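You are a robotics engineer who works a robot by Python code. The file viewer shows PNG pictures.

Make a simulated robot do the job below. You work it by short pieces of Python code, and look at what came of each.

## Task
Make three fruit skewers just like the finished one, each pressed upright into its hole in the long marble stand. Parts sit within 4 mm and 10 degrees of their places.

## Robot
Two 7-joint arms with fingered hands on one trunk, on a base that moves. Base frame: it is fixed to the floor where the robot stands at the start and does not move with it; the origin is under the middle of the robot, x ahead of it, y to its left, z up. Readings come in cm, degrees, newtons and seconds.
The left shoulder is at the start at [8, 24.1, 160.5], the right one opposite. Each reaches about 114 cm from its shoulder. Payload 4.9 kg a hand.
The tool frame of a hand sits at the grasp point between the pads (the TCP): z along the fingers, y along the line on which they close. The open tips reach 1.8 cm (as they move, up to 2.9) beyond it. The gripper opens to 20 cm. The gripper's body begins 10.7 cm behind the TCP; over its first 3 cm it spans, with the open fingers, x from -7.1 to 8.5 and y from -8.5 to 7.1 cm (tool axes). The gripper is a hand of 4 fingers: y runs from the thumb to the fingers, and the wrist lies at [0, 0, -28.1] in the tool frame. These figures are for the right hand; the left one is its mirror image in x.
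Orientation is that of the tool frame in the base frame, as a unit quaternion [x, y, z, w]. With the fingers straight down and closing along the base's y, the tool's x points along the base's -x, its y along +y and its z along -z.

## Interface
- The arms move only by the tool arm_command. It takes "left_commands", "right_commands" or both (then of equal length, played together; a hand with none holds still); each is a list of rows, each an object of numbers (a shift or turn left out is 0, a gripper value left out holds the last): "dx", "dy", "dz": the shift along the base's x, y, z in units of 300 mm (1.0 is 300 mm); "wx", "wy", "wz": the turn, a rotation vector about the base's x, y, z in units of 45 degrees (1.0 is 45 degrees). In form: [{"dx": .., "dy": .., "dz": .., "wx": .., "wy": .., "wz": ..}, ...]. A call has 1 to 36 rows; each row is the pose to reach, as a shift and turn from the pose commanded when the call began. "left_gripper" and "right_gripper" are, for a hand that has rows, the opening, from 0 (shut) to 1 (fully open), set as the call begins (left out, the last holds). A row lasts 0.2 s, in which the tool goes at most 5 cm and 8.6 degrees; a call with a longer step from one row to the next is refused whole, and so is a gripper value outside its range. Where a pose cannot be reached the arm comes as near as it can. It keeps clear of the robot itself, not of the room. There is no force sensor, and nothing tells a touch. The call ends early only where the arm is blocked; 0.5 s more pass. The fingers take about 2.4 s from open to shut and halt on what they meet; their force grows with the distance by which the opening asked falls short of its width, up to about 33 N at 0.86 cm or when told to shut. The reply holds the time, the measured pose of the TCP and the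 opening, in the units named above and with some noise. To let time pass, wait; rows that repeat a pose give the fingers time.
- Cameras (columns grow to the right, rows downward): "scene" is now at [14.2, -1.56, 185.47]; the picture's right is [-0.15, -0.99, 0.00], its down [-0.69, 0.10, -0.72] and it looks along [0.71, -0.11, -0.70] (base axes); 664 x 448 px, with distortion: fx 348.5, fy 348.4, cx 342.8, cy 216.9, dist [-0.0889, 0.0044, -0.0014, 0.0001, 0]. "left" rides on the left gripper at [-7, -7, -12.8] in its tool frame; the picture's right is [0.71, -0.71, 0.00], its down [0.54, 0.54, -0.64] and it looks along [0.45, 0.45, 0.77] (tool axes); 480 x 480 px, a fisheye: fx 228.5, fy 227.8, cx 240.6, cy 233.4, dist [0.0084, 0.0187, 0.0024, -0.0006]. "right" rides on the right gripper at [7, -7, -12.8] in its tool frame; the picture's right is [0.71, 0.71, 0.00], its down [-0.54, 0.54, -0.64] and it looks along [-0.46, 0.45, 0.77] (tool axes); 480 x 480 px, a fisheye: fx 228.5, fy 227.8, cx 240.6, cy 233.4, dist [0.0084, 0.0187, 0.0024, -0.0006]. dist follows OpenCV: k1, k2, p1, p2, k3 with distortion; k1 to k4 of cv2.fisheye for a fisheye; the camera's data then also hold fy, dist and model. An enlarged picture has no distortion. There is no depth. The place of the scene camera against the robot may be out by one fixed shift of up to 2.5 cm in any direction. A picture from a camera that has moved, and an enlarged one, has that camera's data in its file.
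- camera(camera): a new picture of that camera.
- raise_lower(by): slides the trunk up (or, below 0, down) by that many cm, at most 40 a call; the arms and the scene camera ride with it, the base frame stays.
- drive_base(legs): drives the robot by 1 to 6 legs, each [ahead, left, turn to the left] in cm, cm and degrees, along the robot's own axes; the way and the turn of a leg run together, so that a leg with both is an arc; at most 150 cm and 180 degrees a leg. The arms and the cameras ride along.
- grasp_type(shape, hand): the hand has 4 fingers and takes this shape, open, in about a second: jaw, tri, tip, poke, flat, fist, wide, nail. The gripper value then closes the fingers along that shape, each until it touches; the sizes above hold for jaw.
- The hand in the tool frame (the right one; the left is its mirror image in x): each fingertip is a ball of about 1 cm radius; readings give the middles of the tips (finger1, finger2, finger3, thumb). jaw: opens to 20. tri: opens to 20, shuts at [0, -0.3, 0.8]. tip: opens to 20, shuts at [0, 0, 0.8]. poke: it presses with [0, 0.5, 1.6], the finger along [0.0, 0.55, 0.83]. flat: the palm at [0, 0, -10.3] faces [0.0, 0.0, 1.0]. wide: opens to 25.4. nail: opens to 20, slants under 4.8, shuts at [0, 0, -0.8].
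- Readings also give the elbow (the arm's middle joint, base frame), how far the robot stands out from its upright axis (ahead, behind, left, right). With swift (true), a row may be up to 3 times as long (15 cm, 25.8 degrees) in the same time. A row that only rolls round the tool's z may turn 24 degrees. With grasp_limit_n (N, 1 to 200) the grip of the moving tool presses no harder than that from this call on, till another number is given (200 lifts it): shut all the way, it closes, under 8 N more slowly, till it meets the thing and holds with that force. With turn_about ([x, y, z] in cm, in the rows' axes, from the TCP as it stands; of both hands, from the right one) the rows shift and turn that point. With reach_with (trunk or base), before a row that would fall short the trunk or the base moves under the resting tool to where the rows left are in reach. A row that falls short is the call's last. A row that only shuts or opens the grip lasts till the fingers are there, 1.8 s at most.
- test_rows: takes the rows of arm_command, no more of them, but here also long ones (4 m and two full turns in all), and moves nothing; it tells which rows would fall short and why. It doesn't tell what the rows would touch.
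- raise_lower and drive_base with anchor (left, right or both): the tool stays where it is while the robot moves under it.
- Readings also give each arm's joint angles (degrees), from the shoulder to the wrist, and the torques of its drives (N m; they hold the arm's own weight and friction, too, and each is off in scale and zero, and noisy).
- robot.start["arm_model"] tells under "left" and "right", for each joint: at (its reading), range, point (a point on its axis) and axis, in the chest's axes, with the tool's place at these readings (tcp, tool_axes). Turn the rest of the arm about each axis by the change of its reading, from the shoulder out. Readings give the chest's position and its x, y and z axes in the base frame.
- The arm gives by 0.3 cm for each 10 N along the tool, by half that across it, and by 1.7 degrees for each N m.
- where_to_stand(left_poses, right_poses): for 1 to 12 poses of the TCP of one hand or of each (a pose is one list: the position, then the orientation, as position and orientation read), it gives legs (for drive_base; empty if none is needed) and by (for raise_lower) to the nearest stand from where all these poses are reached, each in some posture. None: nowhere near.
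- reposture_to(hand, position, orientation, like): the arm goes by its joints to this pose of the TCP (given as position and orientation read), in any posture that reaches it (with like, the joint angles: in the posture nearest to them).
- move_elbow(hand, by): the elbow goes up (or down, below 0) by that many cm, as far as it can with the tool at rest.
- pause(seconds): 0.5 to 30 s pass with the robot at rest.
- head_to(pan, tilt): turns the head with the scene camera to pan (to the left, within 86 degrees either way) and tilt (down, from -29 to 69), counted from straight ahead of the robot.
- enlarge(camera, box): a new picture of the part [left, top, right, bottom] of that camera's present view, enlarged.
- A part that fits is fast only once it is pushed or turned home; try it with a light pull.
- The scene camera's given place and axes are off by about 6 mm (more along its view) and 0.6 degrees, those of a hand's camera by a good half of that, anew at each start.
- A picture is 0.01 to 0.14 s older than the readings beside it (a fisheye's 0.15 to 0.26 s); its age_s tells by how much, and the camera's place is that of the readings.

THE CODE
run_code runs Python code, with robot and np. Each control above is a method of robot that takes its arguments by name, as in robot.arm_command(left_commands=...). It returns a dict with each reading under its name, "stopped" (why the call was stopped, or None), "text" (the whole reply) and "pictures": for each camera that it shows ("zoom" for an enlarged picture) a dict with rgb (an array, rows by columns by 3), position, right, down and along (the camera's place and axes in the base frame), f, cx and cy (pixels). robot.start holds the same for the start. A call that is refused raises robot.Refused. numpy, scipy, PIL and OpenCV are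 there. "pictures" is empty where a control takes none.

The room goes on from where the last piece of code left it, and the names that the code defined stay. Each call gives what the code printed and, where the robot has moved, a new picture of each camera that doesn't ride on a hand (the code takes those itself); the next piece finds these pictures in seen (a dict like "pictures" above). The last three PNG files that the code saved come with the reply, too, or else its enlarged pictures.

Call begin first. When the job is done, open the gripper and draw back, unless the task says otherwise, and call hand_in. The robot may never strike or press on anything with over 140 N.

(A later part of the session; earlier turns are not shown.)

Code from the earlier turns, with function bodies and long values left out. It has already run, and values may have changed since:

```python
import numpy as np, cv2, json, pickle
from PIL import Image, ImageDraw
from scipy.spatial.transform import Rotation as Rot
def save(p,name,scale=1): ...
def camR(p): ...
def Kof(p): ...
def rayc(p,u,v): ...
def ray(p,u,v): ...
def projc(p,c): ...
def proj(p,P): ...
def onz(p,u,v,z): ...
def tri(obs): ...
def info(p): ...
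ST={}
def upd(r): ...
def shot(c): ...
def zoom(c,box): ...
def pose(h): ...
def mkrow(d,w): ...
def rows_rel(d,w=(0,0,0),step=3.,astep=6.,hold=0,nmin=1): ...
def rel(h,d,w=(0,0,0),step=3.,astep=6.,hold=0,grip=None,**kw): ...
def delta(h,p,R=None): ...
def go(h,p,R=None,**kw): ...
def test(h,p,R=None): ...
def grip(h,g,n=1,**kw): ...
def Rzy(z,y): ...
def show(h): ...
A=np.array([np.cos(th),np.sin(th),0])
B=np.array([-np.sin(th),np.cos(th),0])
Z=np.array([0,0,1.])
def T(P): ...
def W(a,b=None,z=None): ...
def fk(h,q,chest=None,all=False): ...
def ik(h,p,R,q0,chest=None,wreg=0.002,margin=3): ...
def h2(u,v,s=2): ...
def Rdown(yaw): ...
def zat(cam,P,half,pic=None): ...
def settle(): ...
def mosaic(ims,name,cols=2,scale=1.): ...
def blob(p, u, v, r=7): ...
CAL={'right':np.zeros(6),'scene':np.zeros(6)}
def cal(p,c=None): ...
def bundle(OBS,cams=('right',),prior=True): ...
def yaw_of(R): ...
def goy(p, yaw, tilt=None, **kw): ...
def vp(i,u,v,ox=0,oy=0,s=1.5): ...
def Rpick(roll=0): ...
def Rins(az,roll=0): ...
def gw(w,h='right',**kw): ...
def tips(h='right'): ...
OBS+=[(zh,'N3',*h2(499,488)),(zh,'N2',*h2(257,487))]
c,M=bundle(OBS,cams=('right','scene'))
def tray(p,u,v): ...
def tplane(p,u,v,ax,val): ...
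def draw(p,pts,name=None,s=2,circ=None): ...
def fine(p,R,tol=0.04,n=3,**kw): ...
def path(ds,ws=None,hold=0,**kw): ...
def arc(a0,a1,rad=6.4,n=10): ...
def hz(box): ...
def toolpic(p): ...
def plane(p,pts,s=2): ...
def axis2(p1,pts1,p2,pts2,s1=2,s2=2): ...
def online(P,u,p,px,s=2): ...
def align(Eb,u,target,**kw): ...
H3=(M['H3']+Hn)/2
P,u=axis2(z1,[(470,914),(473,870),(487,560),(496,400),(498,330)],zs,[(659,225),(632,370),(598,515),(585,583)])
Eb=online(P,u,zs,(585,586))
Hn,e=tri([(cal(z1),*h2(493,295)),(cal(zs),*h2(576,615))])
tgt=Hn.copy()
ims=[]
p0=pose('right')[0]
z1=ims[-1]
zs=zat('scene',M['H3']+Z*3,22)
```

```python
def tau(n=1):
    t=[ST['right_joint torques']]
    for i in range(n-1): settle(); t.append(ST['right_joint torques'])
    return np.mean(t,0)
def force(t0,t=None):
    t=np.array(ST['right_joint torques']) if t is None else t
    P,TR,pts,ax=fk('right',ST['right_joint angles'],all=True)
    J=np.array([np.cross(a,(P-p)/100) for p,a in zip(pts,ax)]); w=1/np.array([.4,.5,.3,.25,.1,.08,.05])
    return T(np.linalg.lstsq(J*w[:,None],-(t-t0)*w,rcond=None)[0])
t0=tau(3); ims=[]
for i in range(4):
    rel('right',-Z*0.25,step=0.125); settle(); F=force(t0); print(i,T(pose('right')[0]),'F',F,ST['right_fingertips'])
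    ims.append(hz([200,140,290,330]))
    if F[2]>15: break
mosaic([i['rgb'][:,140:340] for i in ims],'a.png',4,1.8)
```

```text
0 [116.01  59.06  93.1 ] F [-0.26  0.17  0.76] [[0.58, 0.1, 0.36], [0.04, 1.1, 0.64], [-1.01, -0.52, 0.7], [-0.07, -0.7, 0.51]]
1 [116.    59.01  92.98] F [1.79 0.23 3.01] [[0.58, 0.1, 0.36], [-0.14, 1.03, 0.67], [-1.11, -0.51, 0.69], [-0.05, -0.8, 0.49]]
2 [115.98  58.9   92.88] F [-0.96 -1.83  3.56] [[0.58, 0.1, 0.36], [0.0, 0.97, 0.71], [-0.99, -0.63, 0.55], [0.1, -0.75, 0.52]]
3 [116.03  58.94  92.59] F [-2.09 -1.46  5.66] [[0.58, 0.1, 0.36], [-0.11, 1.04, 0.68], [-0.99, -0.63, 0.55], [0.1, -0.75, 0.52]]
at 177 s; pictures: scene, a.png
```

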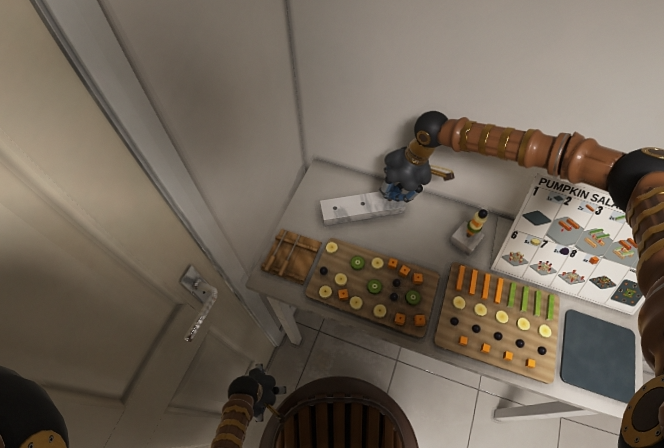

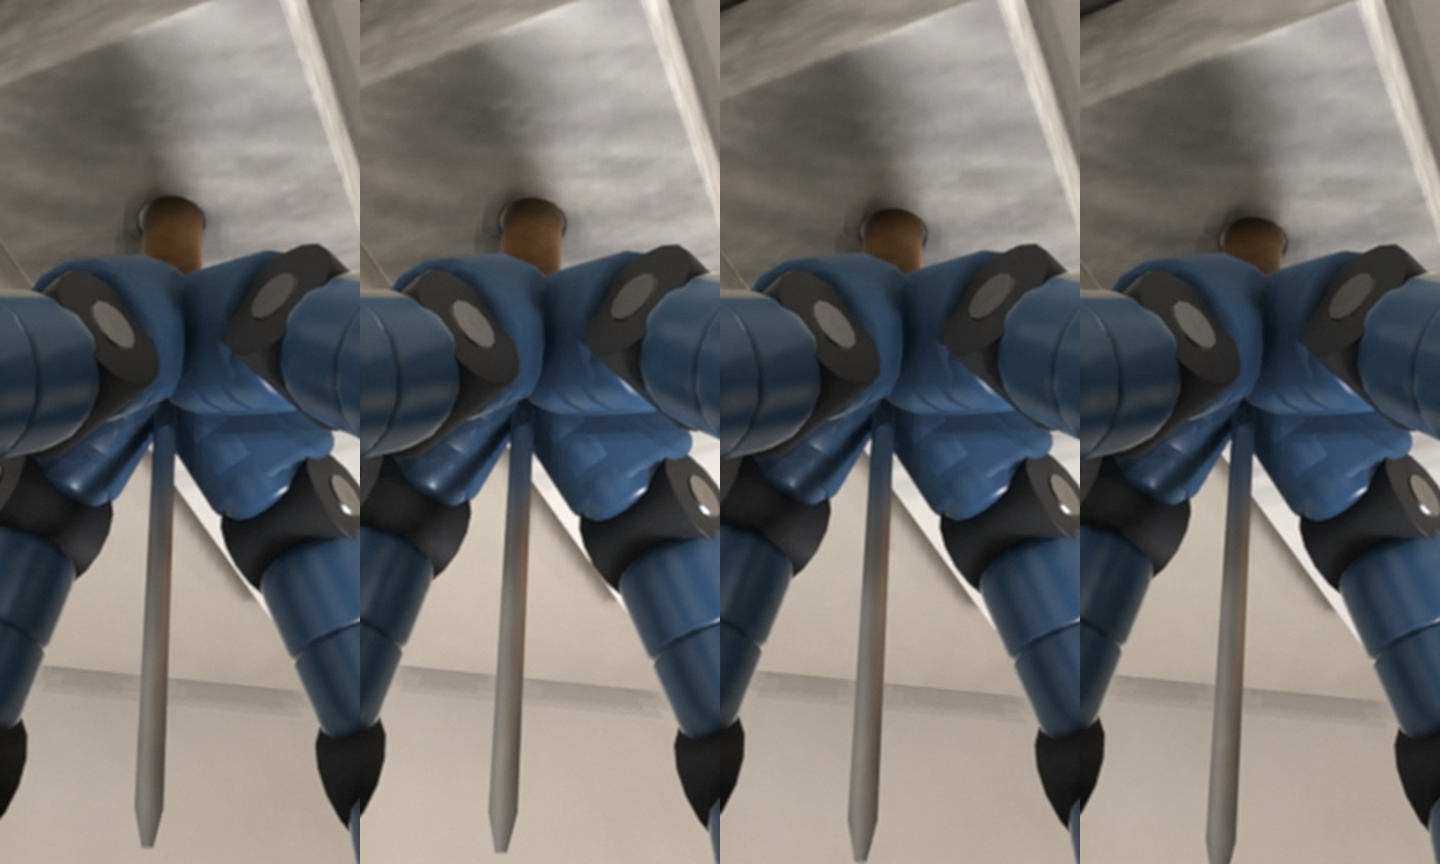

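```python
def tipz(p,u,v,H): return online(H,Z,p,(u,v),1)[2]
for im,(u,v) in zip(ims,[(148,847),(141,852),(141,861)]): print(tipz(im,u/1.8+140,v/1.8,H3))
ims=[]
for i in range(5):
    rel('right',-Z*0.25,step=0.125); settle(); F=force(t0); print(i,T(pose('right')[0]),'F',F,ST['right_fingertips'])
    ims.append(hz([200,150,290,345]))
    if F[2]>18: break
mosaic([i['rgb'][:,140:340] for i in ims],'a.png',5,1.6)
```

```text
100.02843799833519
100.13830672086313
100.03165603488115
0 [115.99  59.03  92.54] F [-2.15 -1.98  9.12] [[0.58, 0.1, 0.36], [-0.11, 1.04, 0.68], [-0.99, -0.63, 0.55], [-0.04, -0.75, 0.56]]
1 [116.    59.04  92.49] F [-2.61 -3.9  13.05] [[0.58, 0.1, 0.36], [-0.09, 1.03, 0.7], [-1.05, -0.54, 0.6], [-0.04, -0.67, 0.58]]
2 [115.99  58.86  92.5 ] F [-1.76 -1.6  15.43] [[0.58, 0.1, 0.36], [-0.07, 1.06, 0.75], [-1.05, -0.54, 0.6], [0.01, -0.79, 0.5]]
3 [115.99  58.86  92.49] F [-1.86 -3.29 20.01] [[0.58, 0.1, 0.36], [-0.07, 1.06, 0.75], [-1.05, -0.54, 0.6], [0.01, -0.79, 0.5]]
at 182 s; pictures: scene, a.png
```

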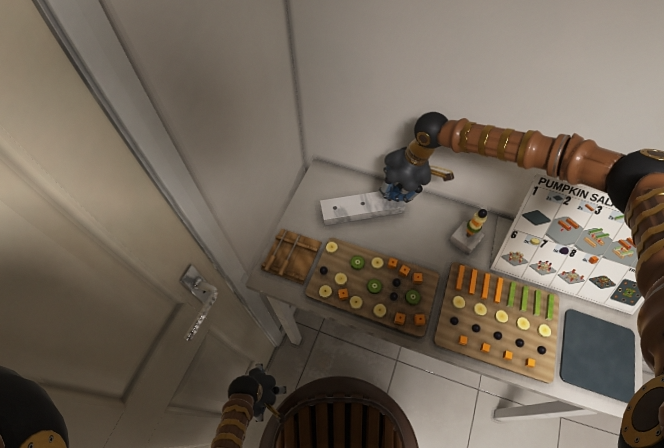

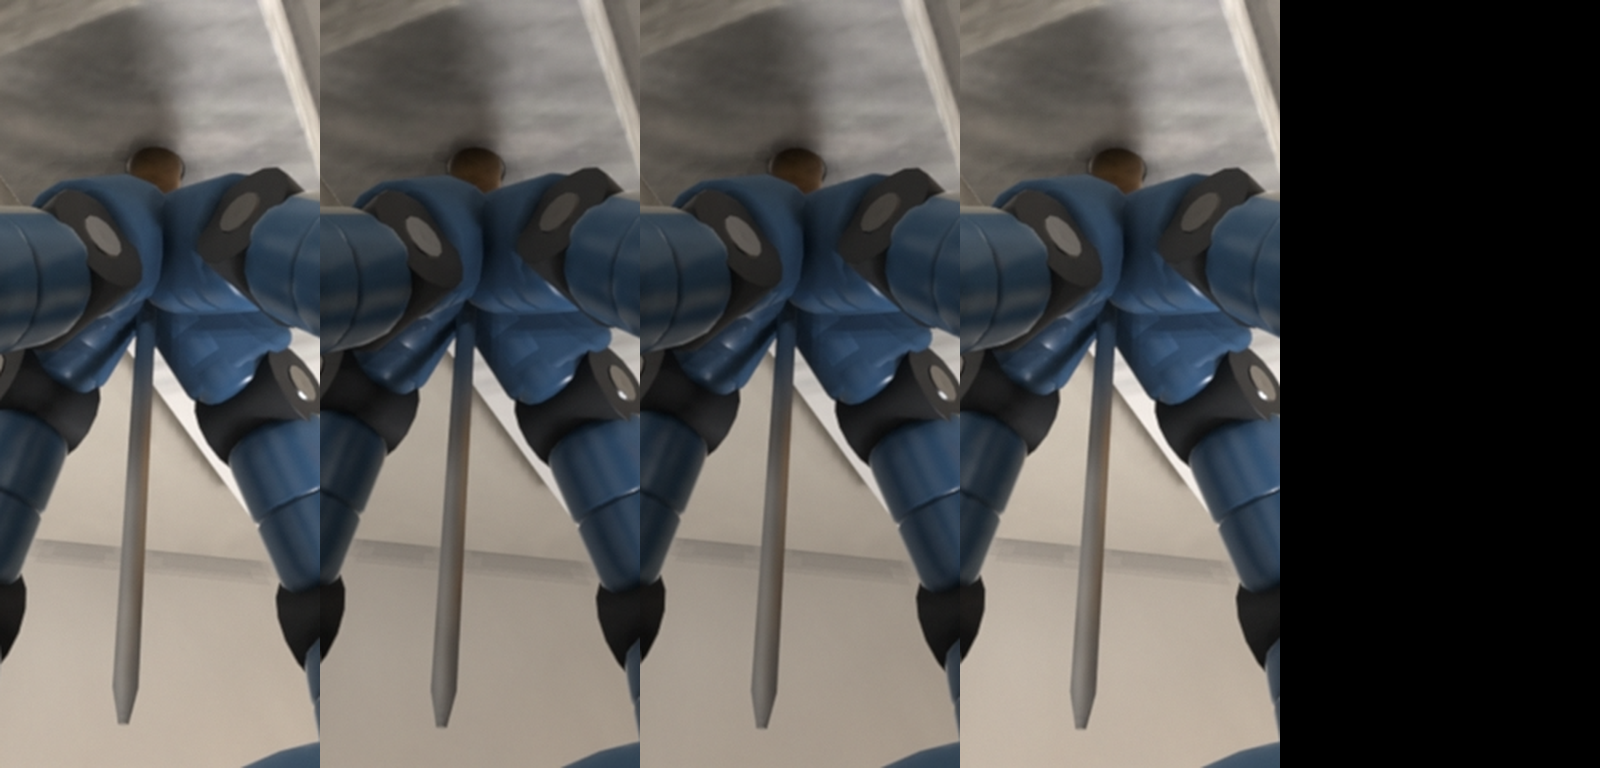

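```python
for im,(u,v) in zip(ims,[(124,722),(122,725),(122,727),(121,728)]): print(tipz(im,u/1.6+140,v/1.6,H3))
rel('right',Z*1.1,step=0.25); settle(); print(T(pose('right')[0]),'F',force(t0))
ims=[hz([200,150,290,345])]
for i in range(3):
    rel('right',Z*0.15,step=0.125); settle(); F=force(t0); print(i,T(pose('right')[0]),'F',F)
    ims.append(hz([200,150,290,345]))
mosaic([i['rgb'][:,140:340] for i in ims],'a.png',5,1.6)
```

```text
99.97749723432182
99.98410643597637
99.91732119610155
99.9238799375418
[116.2   58.98  92.6 ] F [-0.04 -2.6   1.18]
0 [115.93  58.94  92.6 ] F [ 1.24 -2.21  1.22]
1 [115.93  58.94  92.64] F [-0.51 -2.47 -0.42]
2 [115.99  58.95  92.79] F [ 0.13 -1.97 -2.83]
at 187 s; pictures: scene, a.png
```

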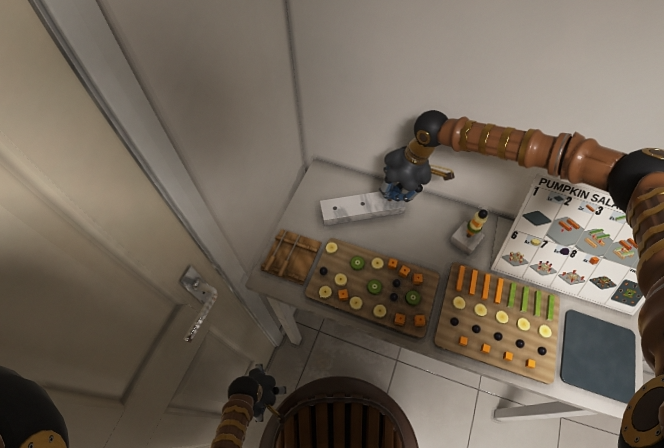

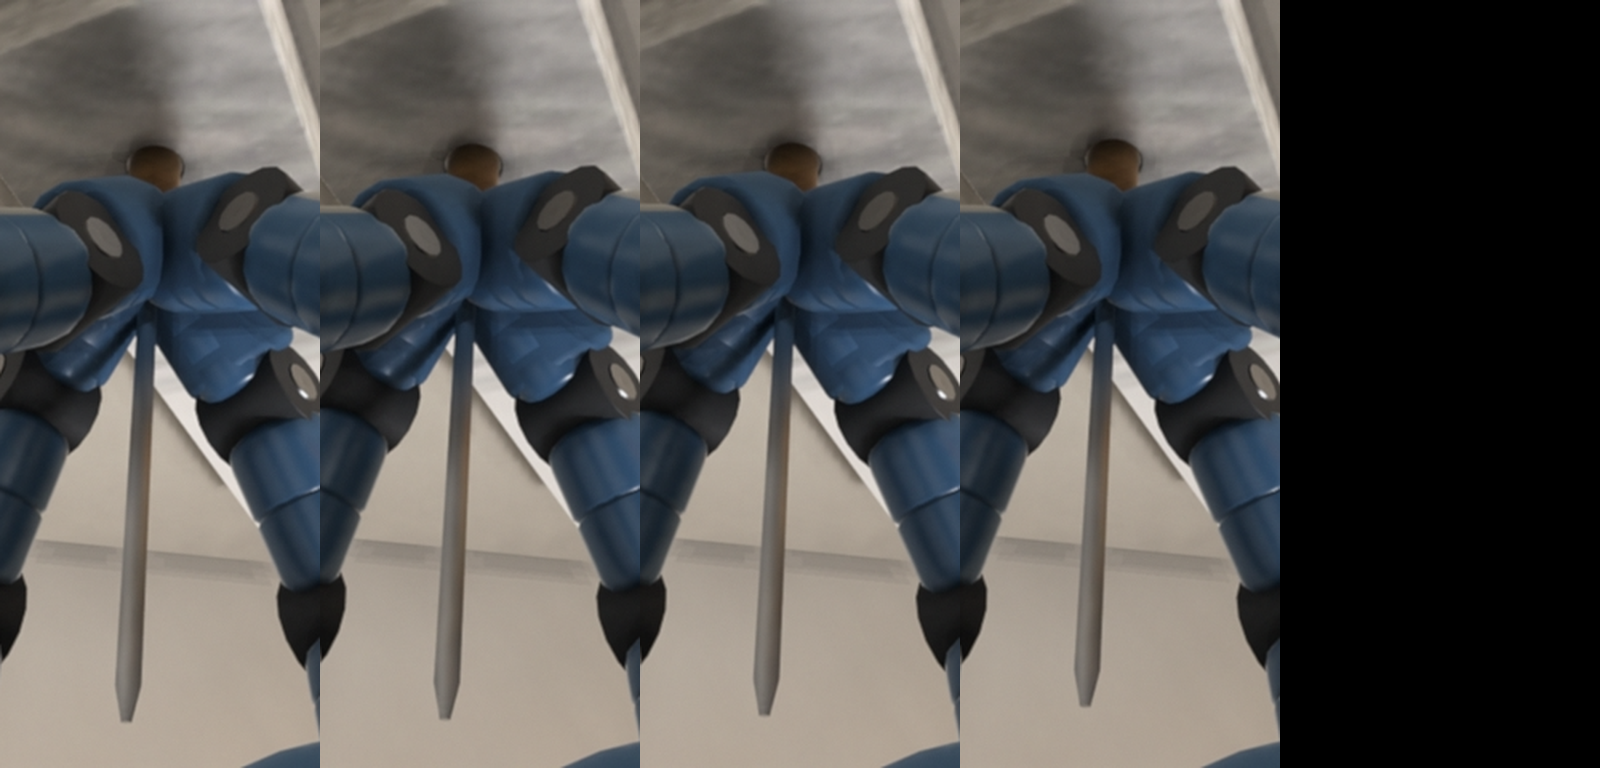

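```python
rel('right',-Z*0.4,step=0.2); gw(4.5); print(ST['right_fingertips'])
rel('right',Z*12,step=2); gw(12)
go('right',W(109,56,104),Rdown(-10),astep=8); settle()
za=zat('right',H3+Z*6,62); 
go('right',W(107,66,103),Rdown(-85),astep=8); settle()
zb_=zat('right',H3+Z*6,62); mosaic([za,zb_],'a.png',2,1.6)
go('right',W(95,50,103),Rdown(-20),astep=8); settle()
zs=zat('scene',H3+Z*6,26); draw(zs,[H3,H3+Z*2.6,H3+Z*11.8],'b.png');
```

```text
[[3.17, 0.04, 0.77], [0.01, 3.24, 0.81], [-3.2, -0.14, 0.83], [0.01, -3.21, 0.78]]
at 201 s; pictures: scene, a.png, b.png
```

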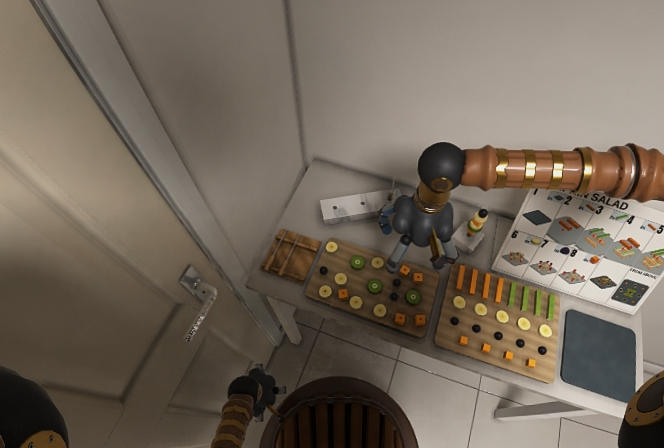

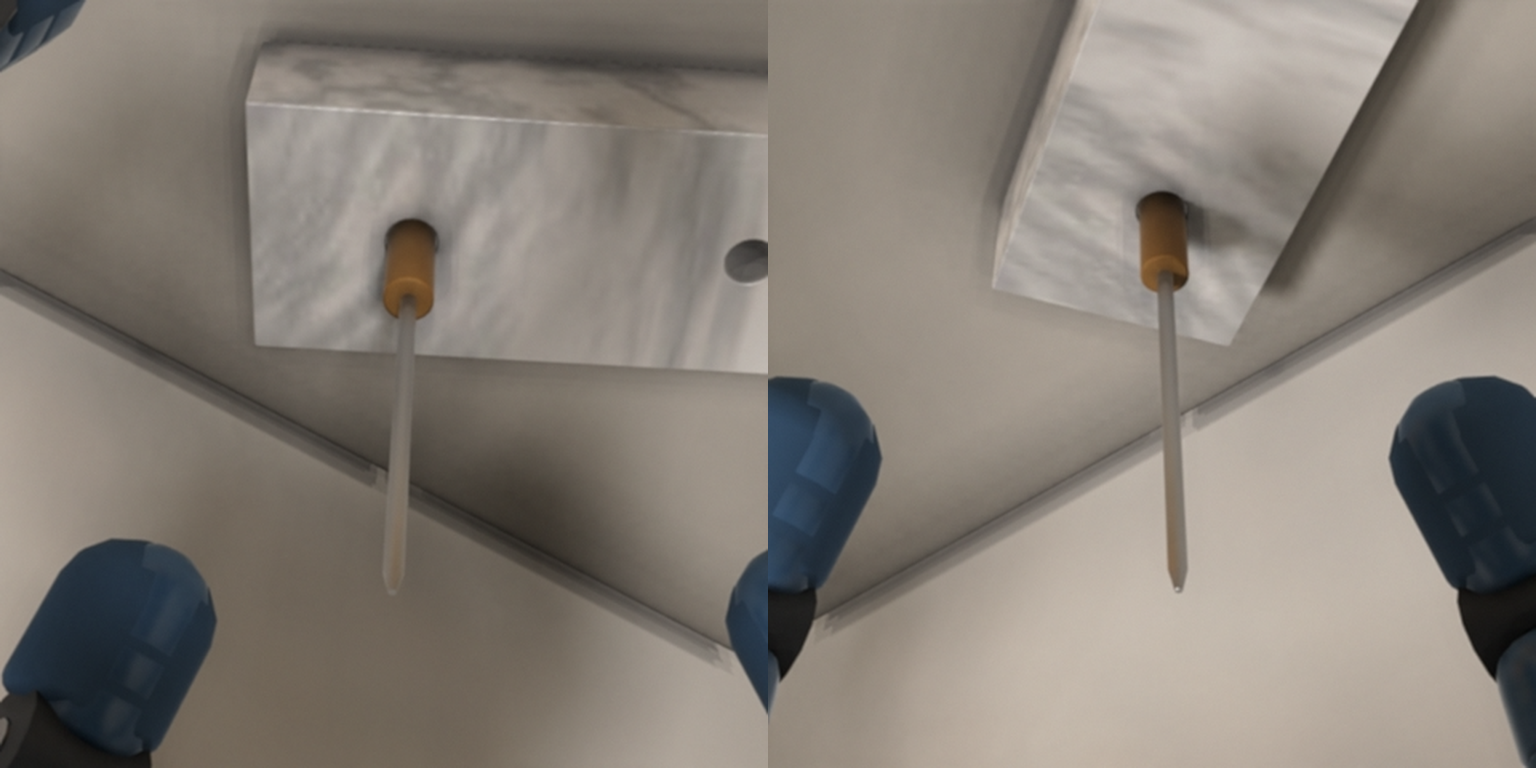

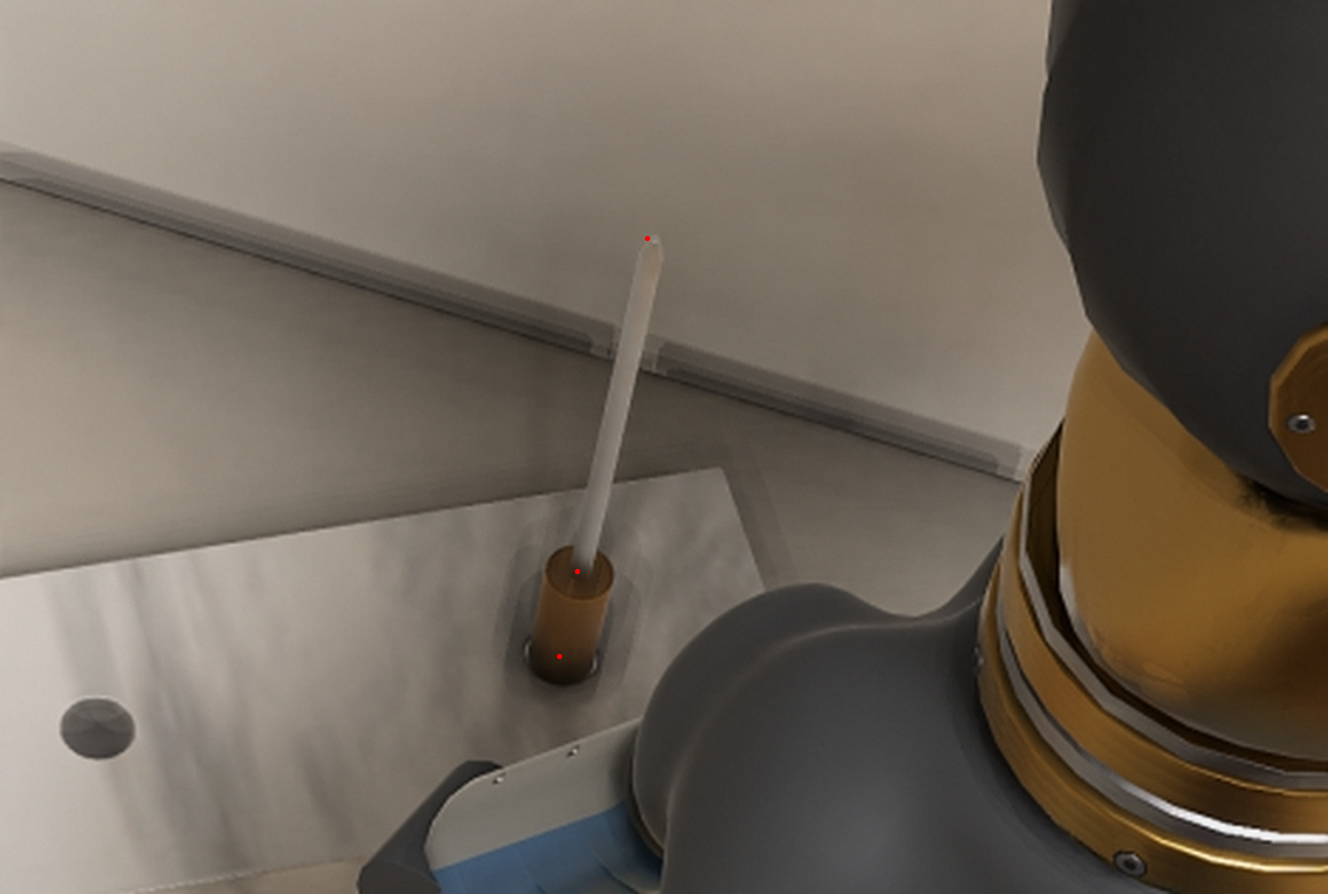

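```python
TIP={}
P,e=tri([(cal(za),*h2(392,592,1.6)),(cal(zb_),*h2(1178-768,590,1.6)),(cal(zs),*h2(654,239))]); print('tip',T(P),e); TIP[3]=P
P,e=tri([(cal(za),*h2(408,298,1.6)),(cal(zb_),*h2(1165-768,274,1.6)),(cal(zs),*h2(579,572))]); print('neck',T(P),e); NECK={3:P}
go('right',W(88,40,104),Rdown(30),astep=8); gw(20); go('right',W(88,47,96),Rdown(45)); settle()
vb1=zat('right',W(88,47,87),115)
go('right',W(89,46,96),Rdown(-45),astep=8); settle(); vb2=zat('right',W(88,47,87),115)
go('right',W(90,30,110),Rdown(0),astep=8); gw(6)
zsb=zat('scene',W(89,58,87),47)
def rect(p,z,a0,a1,b0,b1,s=40):
    aa=np.arange(a1,a0,-1/s)-.5/s; bb=np.arange(b1,b0,-1/s)-.5/s; Bm,Am=np.meshgrid(bb,aa)
    P=Am.reshape(-1,1)*A+Bm.reshape(-1,1)*B+Z*z; uv=proj(cal(p),P).astype(np.float32).reshape(*Am.shape,2)
    return cv2.remap(p['rgb'],uv[...,0],uv[...,1],cv2.INTER_CUBIC)
Image.fromarray(rect(zsb,88.27,78,100,38,75)).save('a.png'); mosaic([vb1,vb2],'b.png',2,1.5)
```

```text
tip [116.28  59.35  99.91] [0.04 0.03 0.06]
neck [116.3   59.38  90.57] [0.03 0.03 0.01]
at 216 s; pictures: scene, a.png, b.png
```

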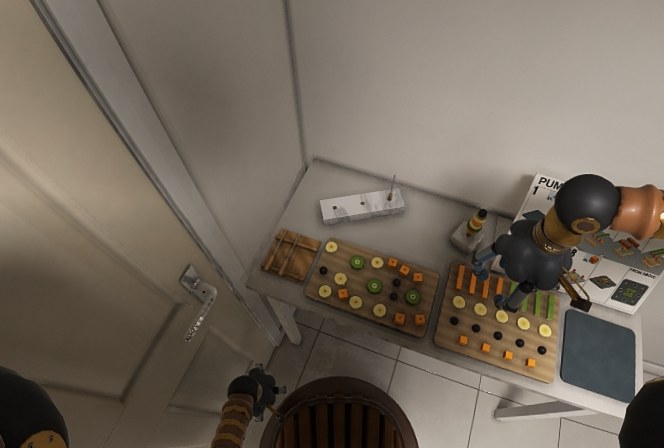

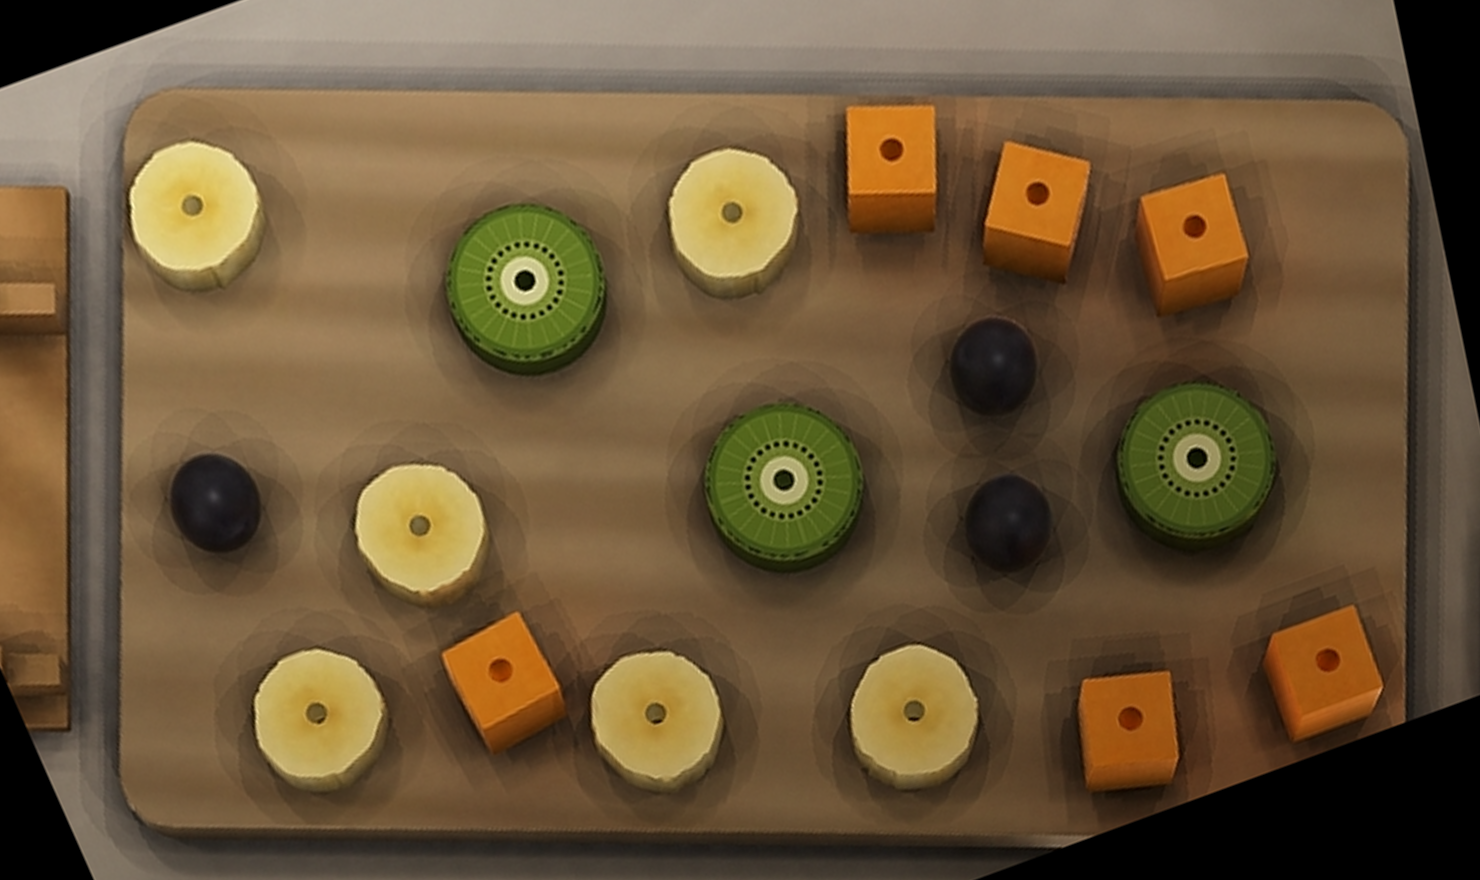

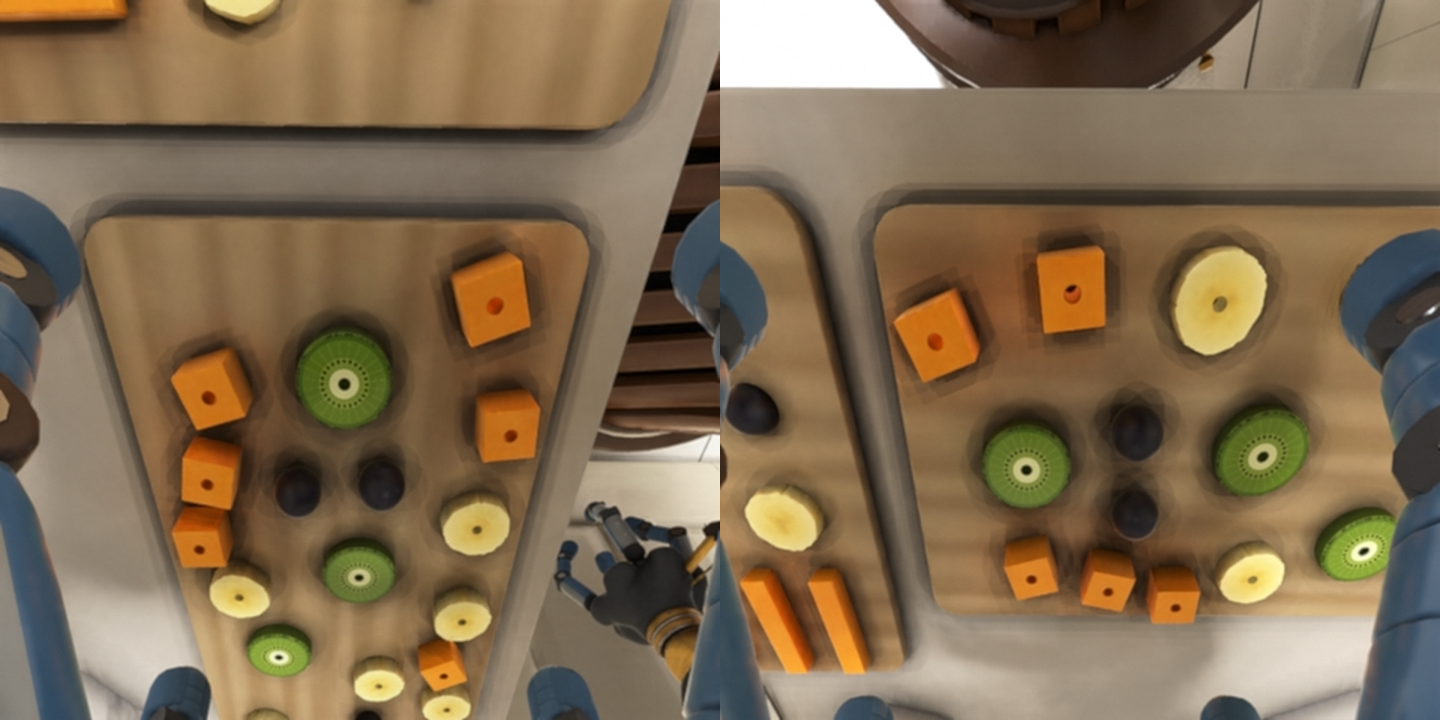

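```python
for p,ox,d in [(vb1,0,dict(C3=(495,305),C2=(511,436),K3=(344,384),C6=(209,397),C5=(207,484),C4=(199,549),B5=(477,530),K2=(358,577),B6=(239,597),G2=(298,489),G3=(381,482))),
               (vb2,720,dict(C3=(935,342),C2=(1072,293),B5=(1219,304),K3=(1026,469),K2=(1263,456),C6=(1031,579),C5=(1107,591),C4=(1175,607),B6=(1253,579),K1=(1364,551),G3=(1136,432),G2=(1135,514)))]:
    for k,(u,v) in d.items():
        u,v=h2(u-ox,v,1.5); b=blob(p,u,v,7) if k[0]!='G' else None
        if b is None or np.hypot(b[0]-u,b[1]-v)>1.0: b=(u,v)
        OBS.append((p,k,*b))
c,M=bundle(OBS,cams=('right','scene')); CAL.update(c)
FR={k:T(M[k]) for k in M if k[0] in 'BCKG'}
for k in FR: print(k,FR[k])
CY=dict(C1=28.7,C2=4.5,C3=20,C4=0.5,C5=-13,C6=15.6); ZB=86.05
RAD=dict(B=1.65,K=1.97,C=1.1,G=1.1); TOP=dict(B=87.38,K=87.17,C=88.27,G=88.3)
def sdist(k,P):
    d=P[:,:2]-FR[k][:2]; h=P[:,2]-TOP[k[0]]
    if k[0]=='G': return np.linalg.norm(np.c_[d,np.maximum(np.abs(P[:,2]-87.25)-0.15,0)],axis=1)-1.1
    if k[0]=='C':
        t=np.radians(CY[k]); d=np.abs(d@np.array([[np.cos(t),-np.sin(t)],[np.sin(t),np.cos(t)]]))-1.1; r=np.linalg.norm(np.maximum(d,0),axis=1)
    else: r=np.maximum(np.linalg.norm(d,axis=1)-RAD[k[0]],0)
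    return np.hypot(r,np.maximum(h,0))
def clear(k,yaw,left,zc,gap=0.3,fingers=(0,1,2,3)):
    r=RAD[k[0]]+1+gap; Mx=Rdown(yaw).as_matrix(); dirs=[T(Mx[:,0]),T(Mx[:,1]),-T(Mx[:,0]),-T(Mx[:,1])]; P=[]
    for i in fingers:
        d=dirs[i]; c=np.r_[FR[k][:2],zc]+d*r; dip=c+d*(1.6 if i==3 else 2.1)+Z*(2.3 if i==3 else 2.0)
        P+=[c+(dip-c)*t for t in np.linspace(0,1,8)]
    P=np.array(P); out=[(sdist(j,P).min()-1.1,j) for j in left if j!=k]
    return min(out) if out else (9,'')
ZC=dict(B=87.1,K=87.1,C=87.75,G=87.3)
def best(k,left,**kw):
    ys=[CY[k]+90*i for i in (-1,0,1)] if k[0]=='C' else range(-90,150,5)
    return sorted([(*clear(k,y,left,ZC[k[0]],**kw),y) for y in ys],reverse=True)
left=set(FR)
for k in sorted(left): print(k,[(round(c,2),j,y) for c,j,y in best(k,left)[:3]], [(round(c,2),j,y) for c,j,y in best(k,left,fingers=(1,3))[:2]] if k[0]=='C' else '')
```

```text
rms 0.05578702785970488 max 0.16382188149574167 C3 cal [-0.25 -0.35  0.28 -0.57 -0.08  0.01 -0.06 -0.24  0.06 -0.04  0.57 -0.03] sd [0.03 0.05 0.03 0.06 0.06 0.04 0.4  0.37 0.13 0.21 0.23 0.1 ]
B1 [95.28 70.45 87.24]
B2 [87.18 64.61 87.41]
B3 [82.47 67.22 87.38]
B4 [82.47 58.67 87.38]
B5 [82.56 52.15 87.4 ]
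B6 [95.1  56.74 87.42]
C1 [83.25 62.48 88.27]
C2 [82.08 46.74 88.28]
C3 [83.53 41.85 88.07]
C4 [96.26 52.71 88.33]
C5 [95.2  49.06 88.33]
C6 [94.39 45.15 88.3 ]
G1 [87.8 70.  86.8]
G2 [91.34 50.1  87.02]
G3 [87.37 49.75 86.89]
K1 [93.49 61.99 87.18]
K2 [88.44 55.44 87.22]
K3 [89.02 44.98 87.2 ]
B1 [(np.float64(2.93), 'K1', -45), (np.float64(2.84), 'G1', -50), (np.float64(2.67), 'K1', -40)] 
B2 [(np.float64(-0.54), 'B3', 75), (np.float64(-0.54), 'B3', -15), (np.float64(-0.61), 'G1', 90)] 
B3 [(np.float64(-0.15), 'B2', 40), (np.float64(-0.23), 'C1', 125), (np.float64(-0.23), 'C1', -55)] 
B4 [(np.float64(0.38), 'C1', 120), (np.float64(0.38), 'C1', 30), (np.float64(0.38), 'C1', -60)] 
B5 [(np.float64(0.39), 'K2', 125), (np.float64(0.36), 'K2', 120), (np.float64(0.23), 'K2', 40)] 
B6 [(np.float64(0.31), 'C4', -30), (np.float64(0.3), 'C4', 60), (np.float64(0.23), 'C4', 65)] 
C1 [(np.float64(-0.54), 'B2', 118.7), (np.float64(-0.54), 'B2', 28.7), (np.float64(-0.54), 'B2', -61.3)] [(np.float64(-0.1), 'B4', 28.7), (np.float64(-0.54), 'B2', 118.7)]
C2 [(np.float64(0.02), 'C3', 4.5), (np.float64(-0.29), 'C3', 94.5), (np.float64(-0.29), 'C3', -85.5)] [(np.float64(1.58), 'G3', 94.5), (np.float64(1.33), 'G3', -85.5)]
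C3 [(np.float64(-0.35), 'C2', 110), (np.float64(-0.35), 'C2', 20), (np.float64(-0.35), 'C2', -70)] [(np.float64(0.9), 'K3', 110), (np.float64(0.74), 'K3', -70)]
C4 [(np.float64(-0.96), 'C5', 0.5), (np.float64(-1.05), 'C5', 90.5), (np.float64(-1.05), 'C5', -89.5)] [(np.float64(1.25), 'G2', -89.5), (np.float64(1.07), 'G2', 90.5)]
C5 [(np.float64(-1.1), 'C4', 77), (np.float64(-1.1), 'C4', -13), (np.float64(-1.1), 'C4', -103)] [(np.float64(-0.67), 'G2', -103), (np.float64(-0.83), 'G2', 77)]
C6 [(np.float64(-0.74), 'C5', 105.6), (np.float64(-0.74), 'C5', 15.6), (np.float64(-0.74), 'C5', -74.4)] [(np.float64(0.16), 'K3', -74.4), (np.float64(0.11), 'K3', 105.6)]
G1 [(np.float64(0.77), 'B2', -40), (np.float64(0.7), 'B3', -45), (np.float64(0.63), 'B3', 140)] 
G2 [(np.float64(-0.19), 'C6', 125), (np.float64(-0.32), 'C4', 35), (np.float64(-0.32), 'C4', -55)] 
G3 [(np.float64(-0.05), 'K3', 45), (np.float64(-0.09), 'B5', 140), (np.float64(-0.09), 'B5', 50)] 
K1 [(np.float64(0.41), 'B6', 50), (np.float64(0.36), 'B6', 140), (np.float64(0.36), 'B6', -40)] 
K2 [(np.float64(0.28), 'B5', 45), (np.float64(0.21), 'G3', 100), (np.float64(0.16), 'B4', 140)] 
K3 [(np.float64(0.09), 'G2', -45), (np.float64(-0.11), 'C3', 140), (np.float64(-0.23), 'G2', 50)]
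at 216 s; pictures: none, as the robot has not moved
```

```python
ZB=86.08; TOP=dict(B=87.39,K=87.19,C=88.28,G=88.4); THK=dict(B=1.3,K=1.1,C=2.2,G=2.5)
def hole_tool(p,ztool,guess=(0,0),r=None):
    tp=toolpic(p); u,v=proj(tp,[*guess,ztool]); rr=np.linalg.norm(proj(tp,[guess[0]+.2,guess[1]+.2,ztool])-[u,v])
    b=(u,v)
    for it in range(2):
        b2=blob(p,*b,int(r or rr*2.3))
        if b2 is None: return None,(u,v)
        b=b2
    return onz(tp,*b,ztool),b
def mark(p,uvs,s=1.5):
    im=Image.fromarray(p['rgb']); im=im.resize((int(im.width*s),int(im.height*s)),Image.LANCZOS); d=ImageDraw.Draw(im)
    for (u,v),c in uvs:
        u,v=(u+.5)*s-.5,(v+.5)*s-.5; d.line([u-5,v,u+5,v],fill=c); d.line([u,v-5,u,v+5],fill=c)
    return np.array(im)
def hover(k,yaw,zc,w,h=3.0):
    p0=pose('right')[0]; tgt=W(*FR[k][:2],zc+0.8+h)
    if np.linalg.norm((tgt-p0)[:2])>3: goy(np.r_[tgt[:2],max(p0[2],97)],yaw,grip=w/20.)
    goy(tgt,yaw,grip=w/20.,step=2); settle(); fine(tgt,Rdown(yaw),tol=0.12,n=1)
    z=hz([190,140,300,250]); p,R=pose('right'); zt=p[2]-TOP[k[0]]
    if k[0]=='G': return z,None
    g=R.inv().apply(W(*FR[k][:2],TOP[k[0]])-p)
    ht,b=hole_tool(z,zt,g[:2]); print('hover',k,T(p),'hole in tool',ht,'expected',g,'w',ST['right_width'])
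    return mark(z,[(b,'red'),(proj(toolpic(z),[0,0,zt]),'cyan')]),ht
def descend(ht,zc):
    p,R=pose('right'); d=R.apply(np.r_[ht[:2],0]); d[2]=0; t0=tau()
    if np.linalg.norm(d)>0.03: rel('right',d)
    rel('right',Z*(zc+0.8-p[2]),step=0.6); settle(); print('down',T(pose('right')[0]),'F',force(t0))
im1,ht=hover('C2',4.5,87.7,2.8)
if ht is not None and np.linalg.norm(ht[:2])<0.35:
    descend(ht,87.7)
z=hz([190,160,300,270]); zs=zat('scene',W(FR['C2']),20)
mosaic([im1,mark(z,[(proj(toolpic(z),[0,0,0.22]),'cyan')])],'a.png'); save(zs,'b.png',1.3)
```

```text
go: off by [-0.85  9.64 -0.12] [ 0.06 -0.36  2.42]
hover C2 [82.11 46.54 91.28] hole in tool [ 0.11 -0.03  3.  ] expected [0.01 0.2  3.  ] w 2.93
down [81.91 46.7  88.68] F [-0.01 -0.07 -0.2 ]
at 225 s; pictures: scene, a.png, b.png
```

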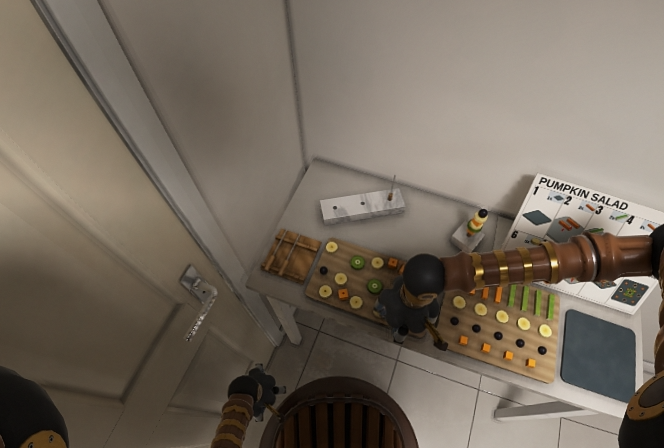

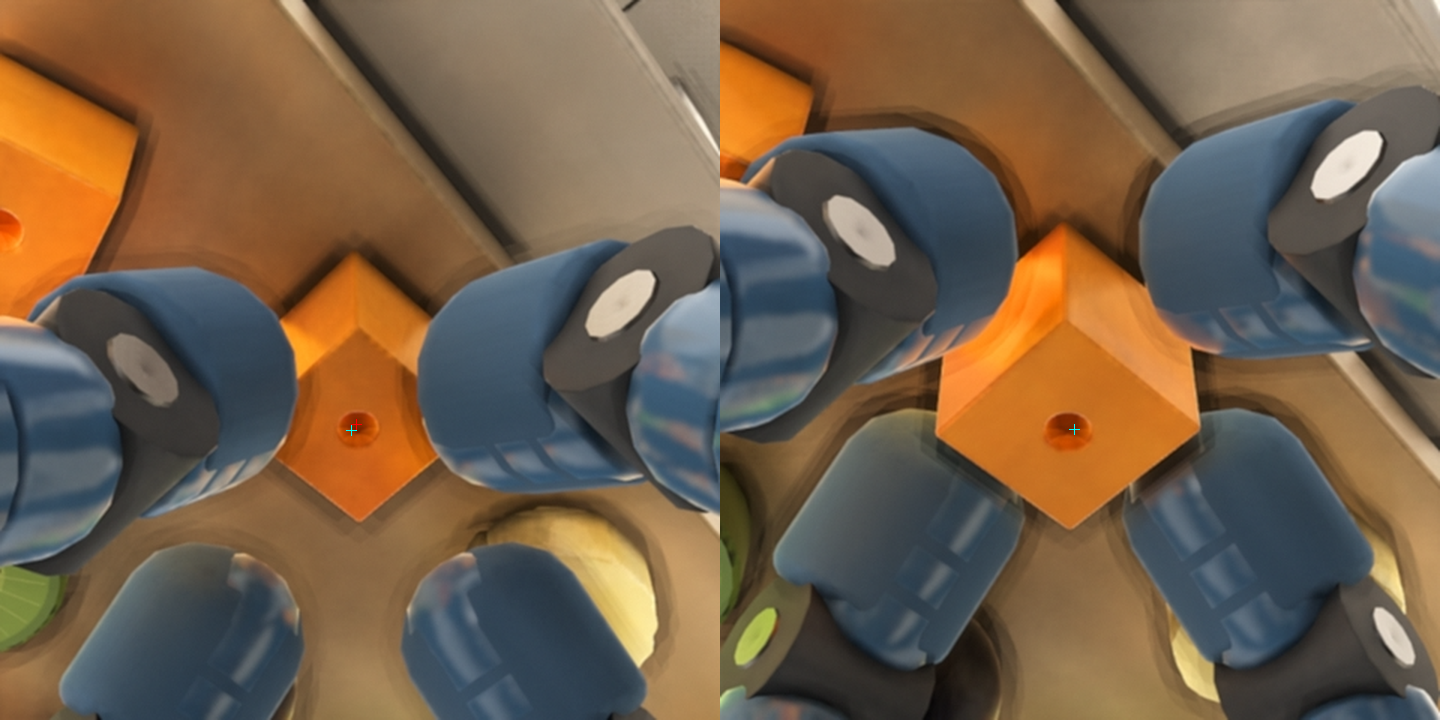

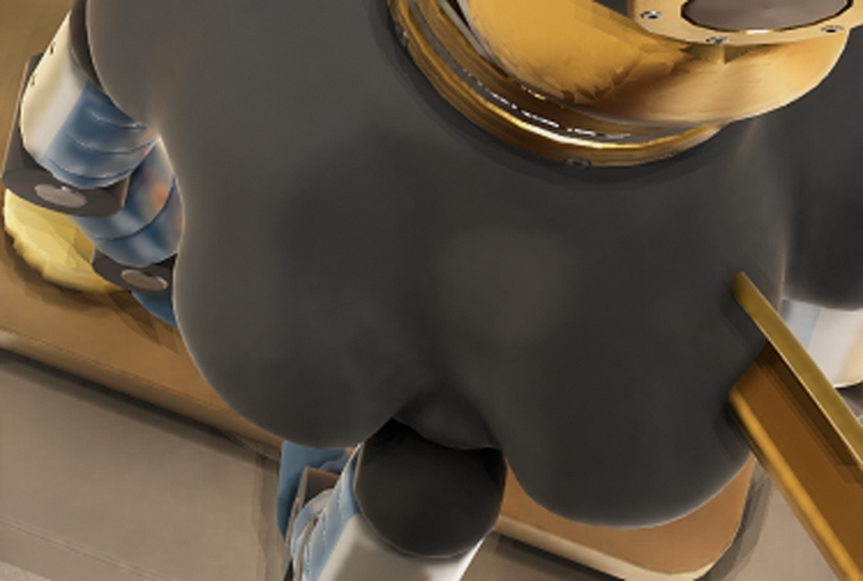

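```python
def go(h,p,R=None,**kw):
    d,w=delta(h,p,R); r=rel(h,d,w,**kw)
    d,w=delta(h,p,R)
    if np.linalg.norm(d)>0.8 or np.degrees(np.linalg.norm(w))>3: raise RuntimeError(f'go fell short {d} {np.degrees(w)} '+r['text'][:300])
    return r
def rect_tool(p,ztool,half=2.4,s=80,c=(0,0)):
    tp=toolpic(p); g=(np.arange(int(2*half*s))+.5)/s-half; X,Y=np.meshgrid(g+c[0],g+c[1])
    uv=proj(tp,np.c_[X.ravel(),Y.ravel(),np.full(X.size,ztool)]).astype(np.float32).reshape(*X.shape,2)
    return cv2.remap(p['rgb'],uv[...,0],uv[...,1],cv2.INTER_CUBIC),g
def circfit(p,ztool,rads=(0.23,0.25,0.27,0.29,0.31),rng=0.6,c=(0,0)):
    s=80; im,g=rect_tool(p,ztool,rng+max(rads)+0.1,s,c); f=cv2.GaussianBlur(im.astype(np.float32),(0,0),1.5)
    gx=cv2.Sobel(f,cv2.CV_32F,1,0); gy=cv2.Sobel(f,cv2.CV_32F,0,1); n=len(g); m=int(rng*s); c0=n//2; bestv=(-1,)
    for r in rads:
        acc=np.zeros((2*m,2*m))
        for t in np.linspace(0,2*np.pi,48,endpoint=False):
            dx,dy=int(round(r*s*np.cos(t))),int(round(r*s*np.sin(t))); sl=(slice(c0-m+dy,c0+m+dy),slice(c0-m+dx,c0+m+dx))
            acc+=np.sqrt(np.linalg.norm(gx[sl]*np.cos(t)+gy[sl]*np.sin(t),axis=2))
        acc=cv2.GaussianBlur(acc,(0,0),1); i,j=np.unravel_index(acc.argmax(),acc.shape)
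        if acc[i,j]>bestv[0]: bestv=(acc[i,j],g[c0-m+j]+c[0],g[c0-m+i]+c[1],r)
    return np.array([bestv[1],bestv[2],ztool]),bestv[3]
def hole_tool(p,ztool,guess=(0,0)):
    ht,r=circfit(p,ztool,c=guess); return ht,proj(toolpic(p),ht)
HOLD=[190,160,300,270]
def close(F=8):
    grip('right',0.0,grasp_limit_n=F); settle(); settle(); print('closed',ST['right_width'],ST['right_fingertips'])
print(circfit(z,0.35))
close(8); ztop=pose('right')[0][2]-TOP['C']; z1=hz(HOLD); print(ztop,circfit(z1,ztop))
rel('right',Z*3,step=0.7); settle(); z2=hz(HOLD); print(circfit(z2,ztop),ST['right_width'])
mosaic([mark(z1,[(hole_tool(z1,ztop)[1],'cyan')]),mark(z2,[(hole_tool(z2,ztop)[1],'cyan')])],'a.png')
```

```text
(array([-0.15,  0.05,  0.35]), 0.27)
closed 1.99 [[1.88, 0.03, 0.8], [-0.03, 1.69, 0.78], [-1.82, 0.01, 0.8], [-0.03, -1.91, 0.72]]
0.3299999999999983 (array([-0.04, -0.  ,  0.33]), 0.27)
(array([-0.  , -0.03,  0.33]), 0.27) 1.97
at 229 s; pictures: scene, a.png
```

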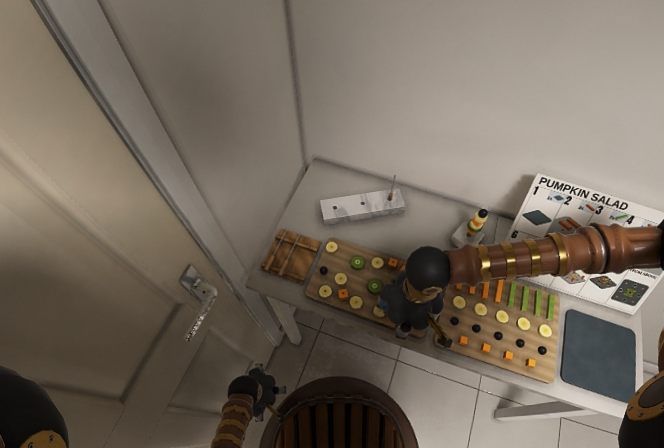

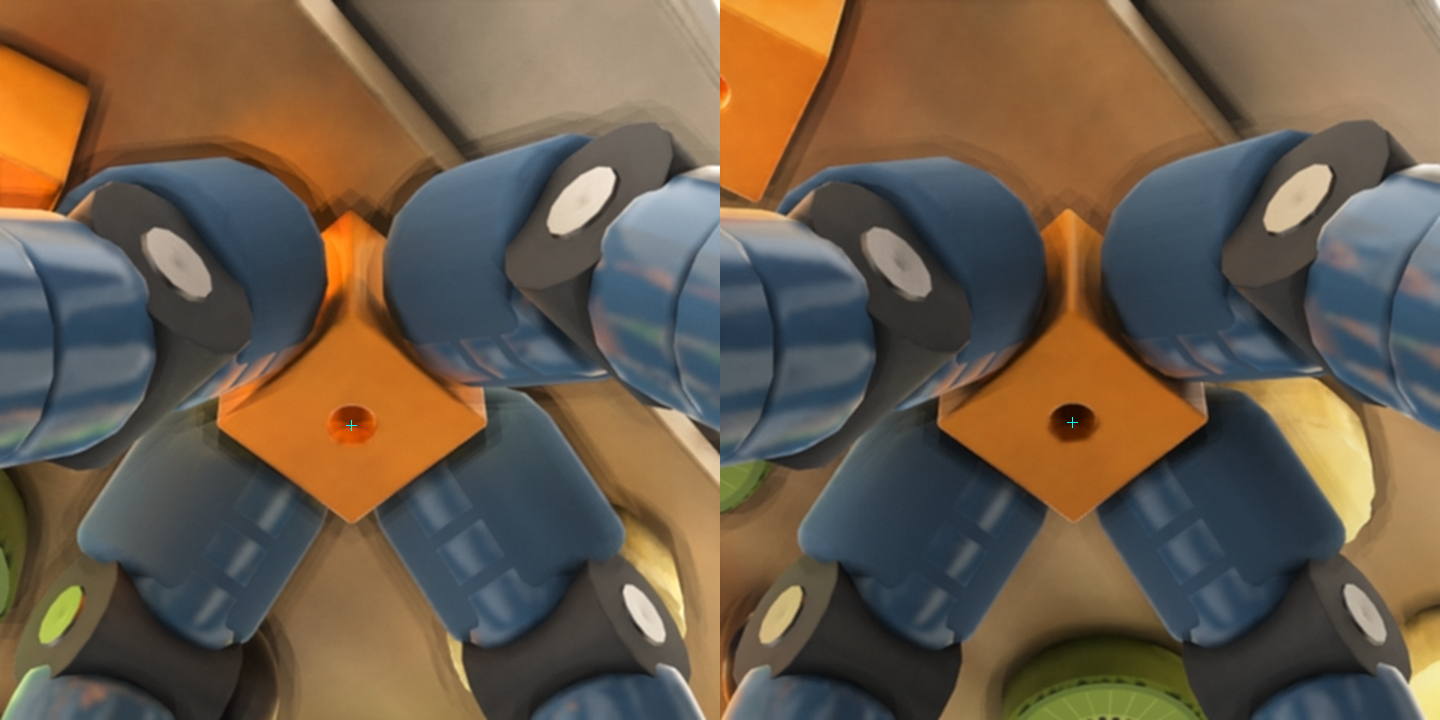

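```python
HP={3:W(116.1,59.37,0)}; ZTIP=100.1; ZNECK=90.85
go('right',W(95,52,100),Rdown(15)); go('right',W(106,56,107),Rdown(31)); 
tgt=HP[3]+Z*106.8; go('right',tgt,Rdown(31),step=2); settle(); print(fine(tgt,Rdown(31),tol=0.1,n=1))
z1=hz([195,110,295,240]); p,R=pose('right')
im=draw(z1,[HP[3]+Z*ZTIP,HP[3]+Z*ZNECK,HP[3]+Z*88.28],'a.png',2)
zs=zat('scene',HP[3]+Z*99,26); draw(zs,[HP[3]+Z*ZTIP,HP[3]+Z*ZNECK,p+R.apply([0,0,2.53])],'b.png'); print(T(p))
```

```text
(array([ 0.01, -0.1 ,  0.01]), array([ 0.35, -0.09,  0.05]))
[116.05  59.46 106.79]
at 236 s; pictures: scene, a.png, b.png
```

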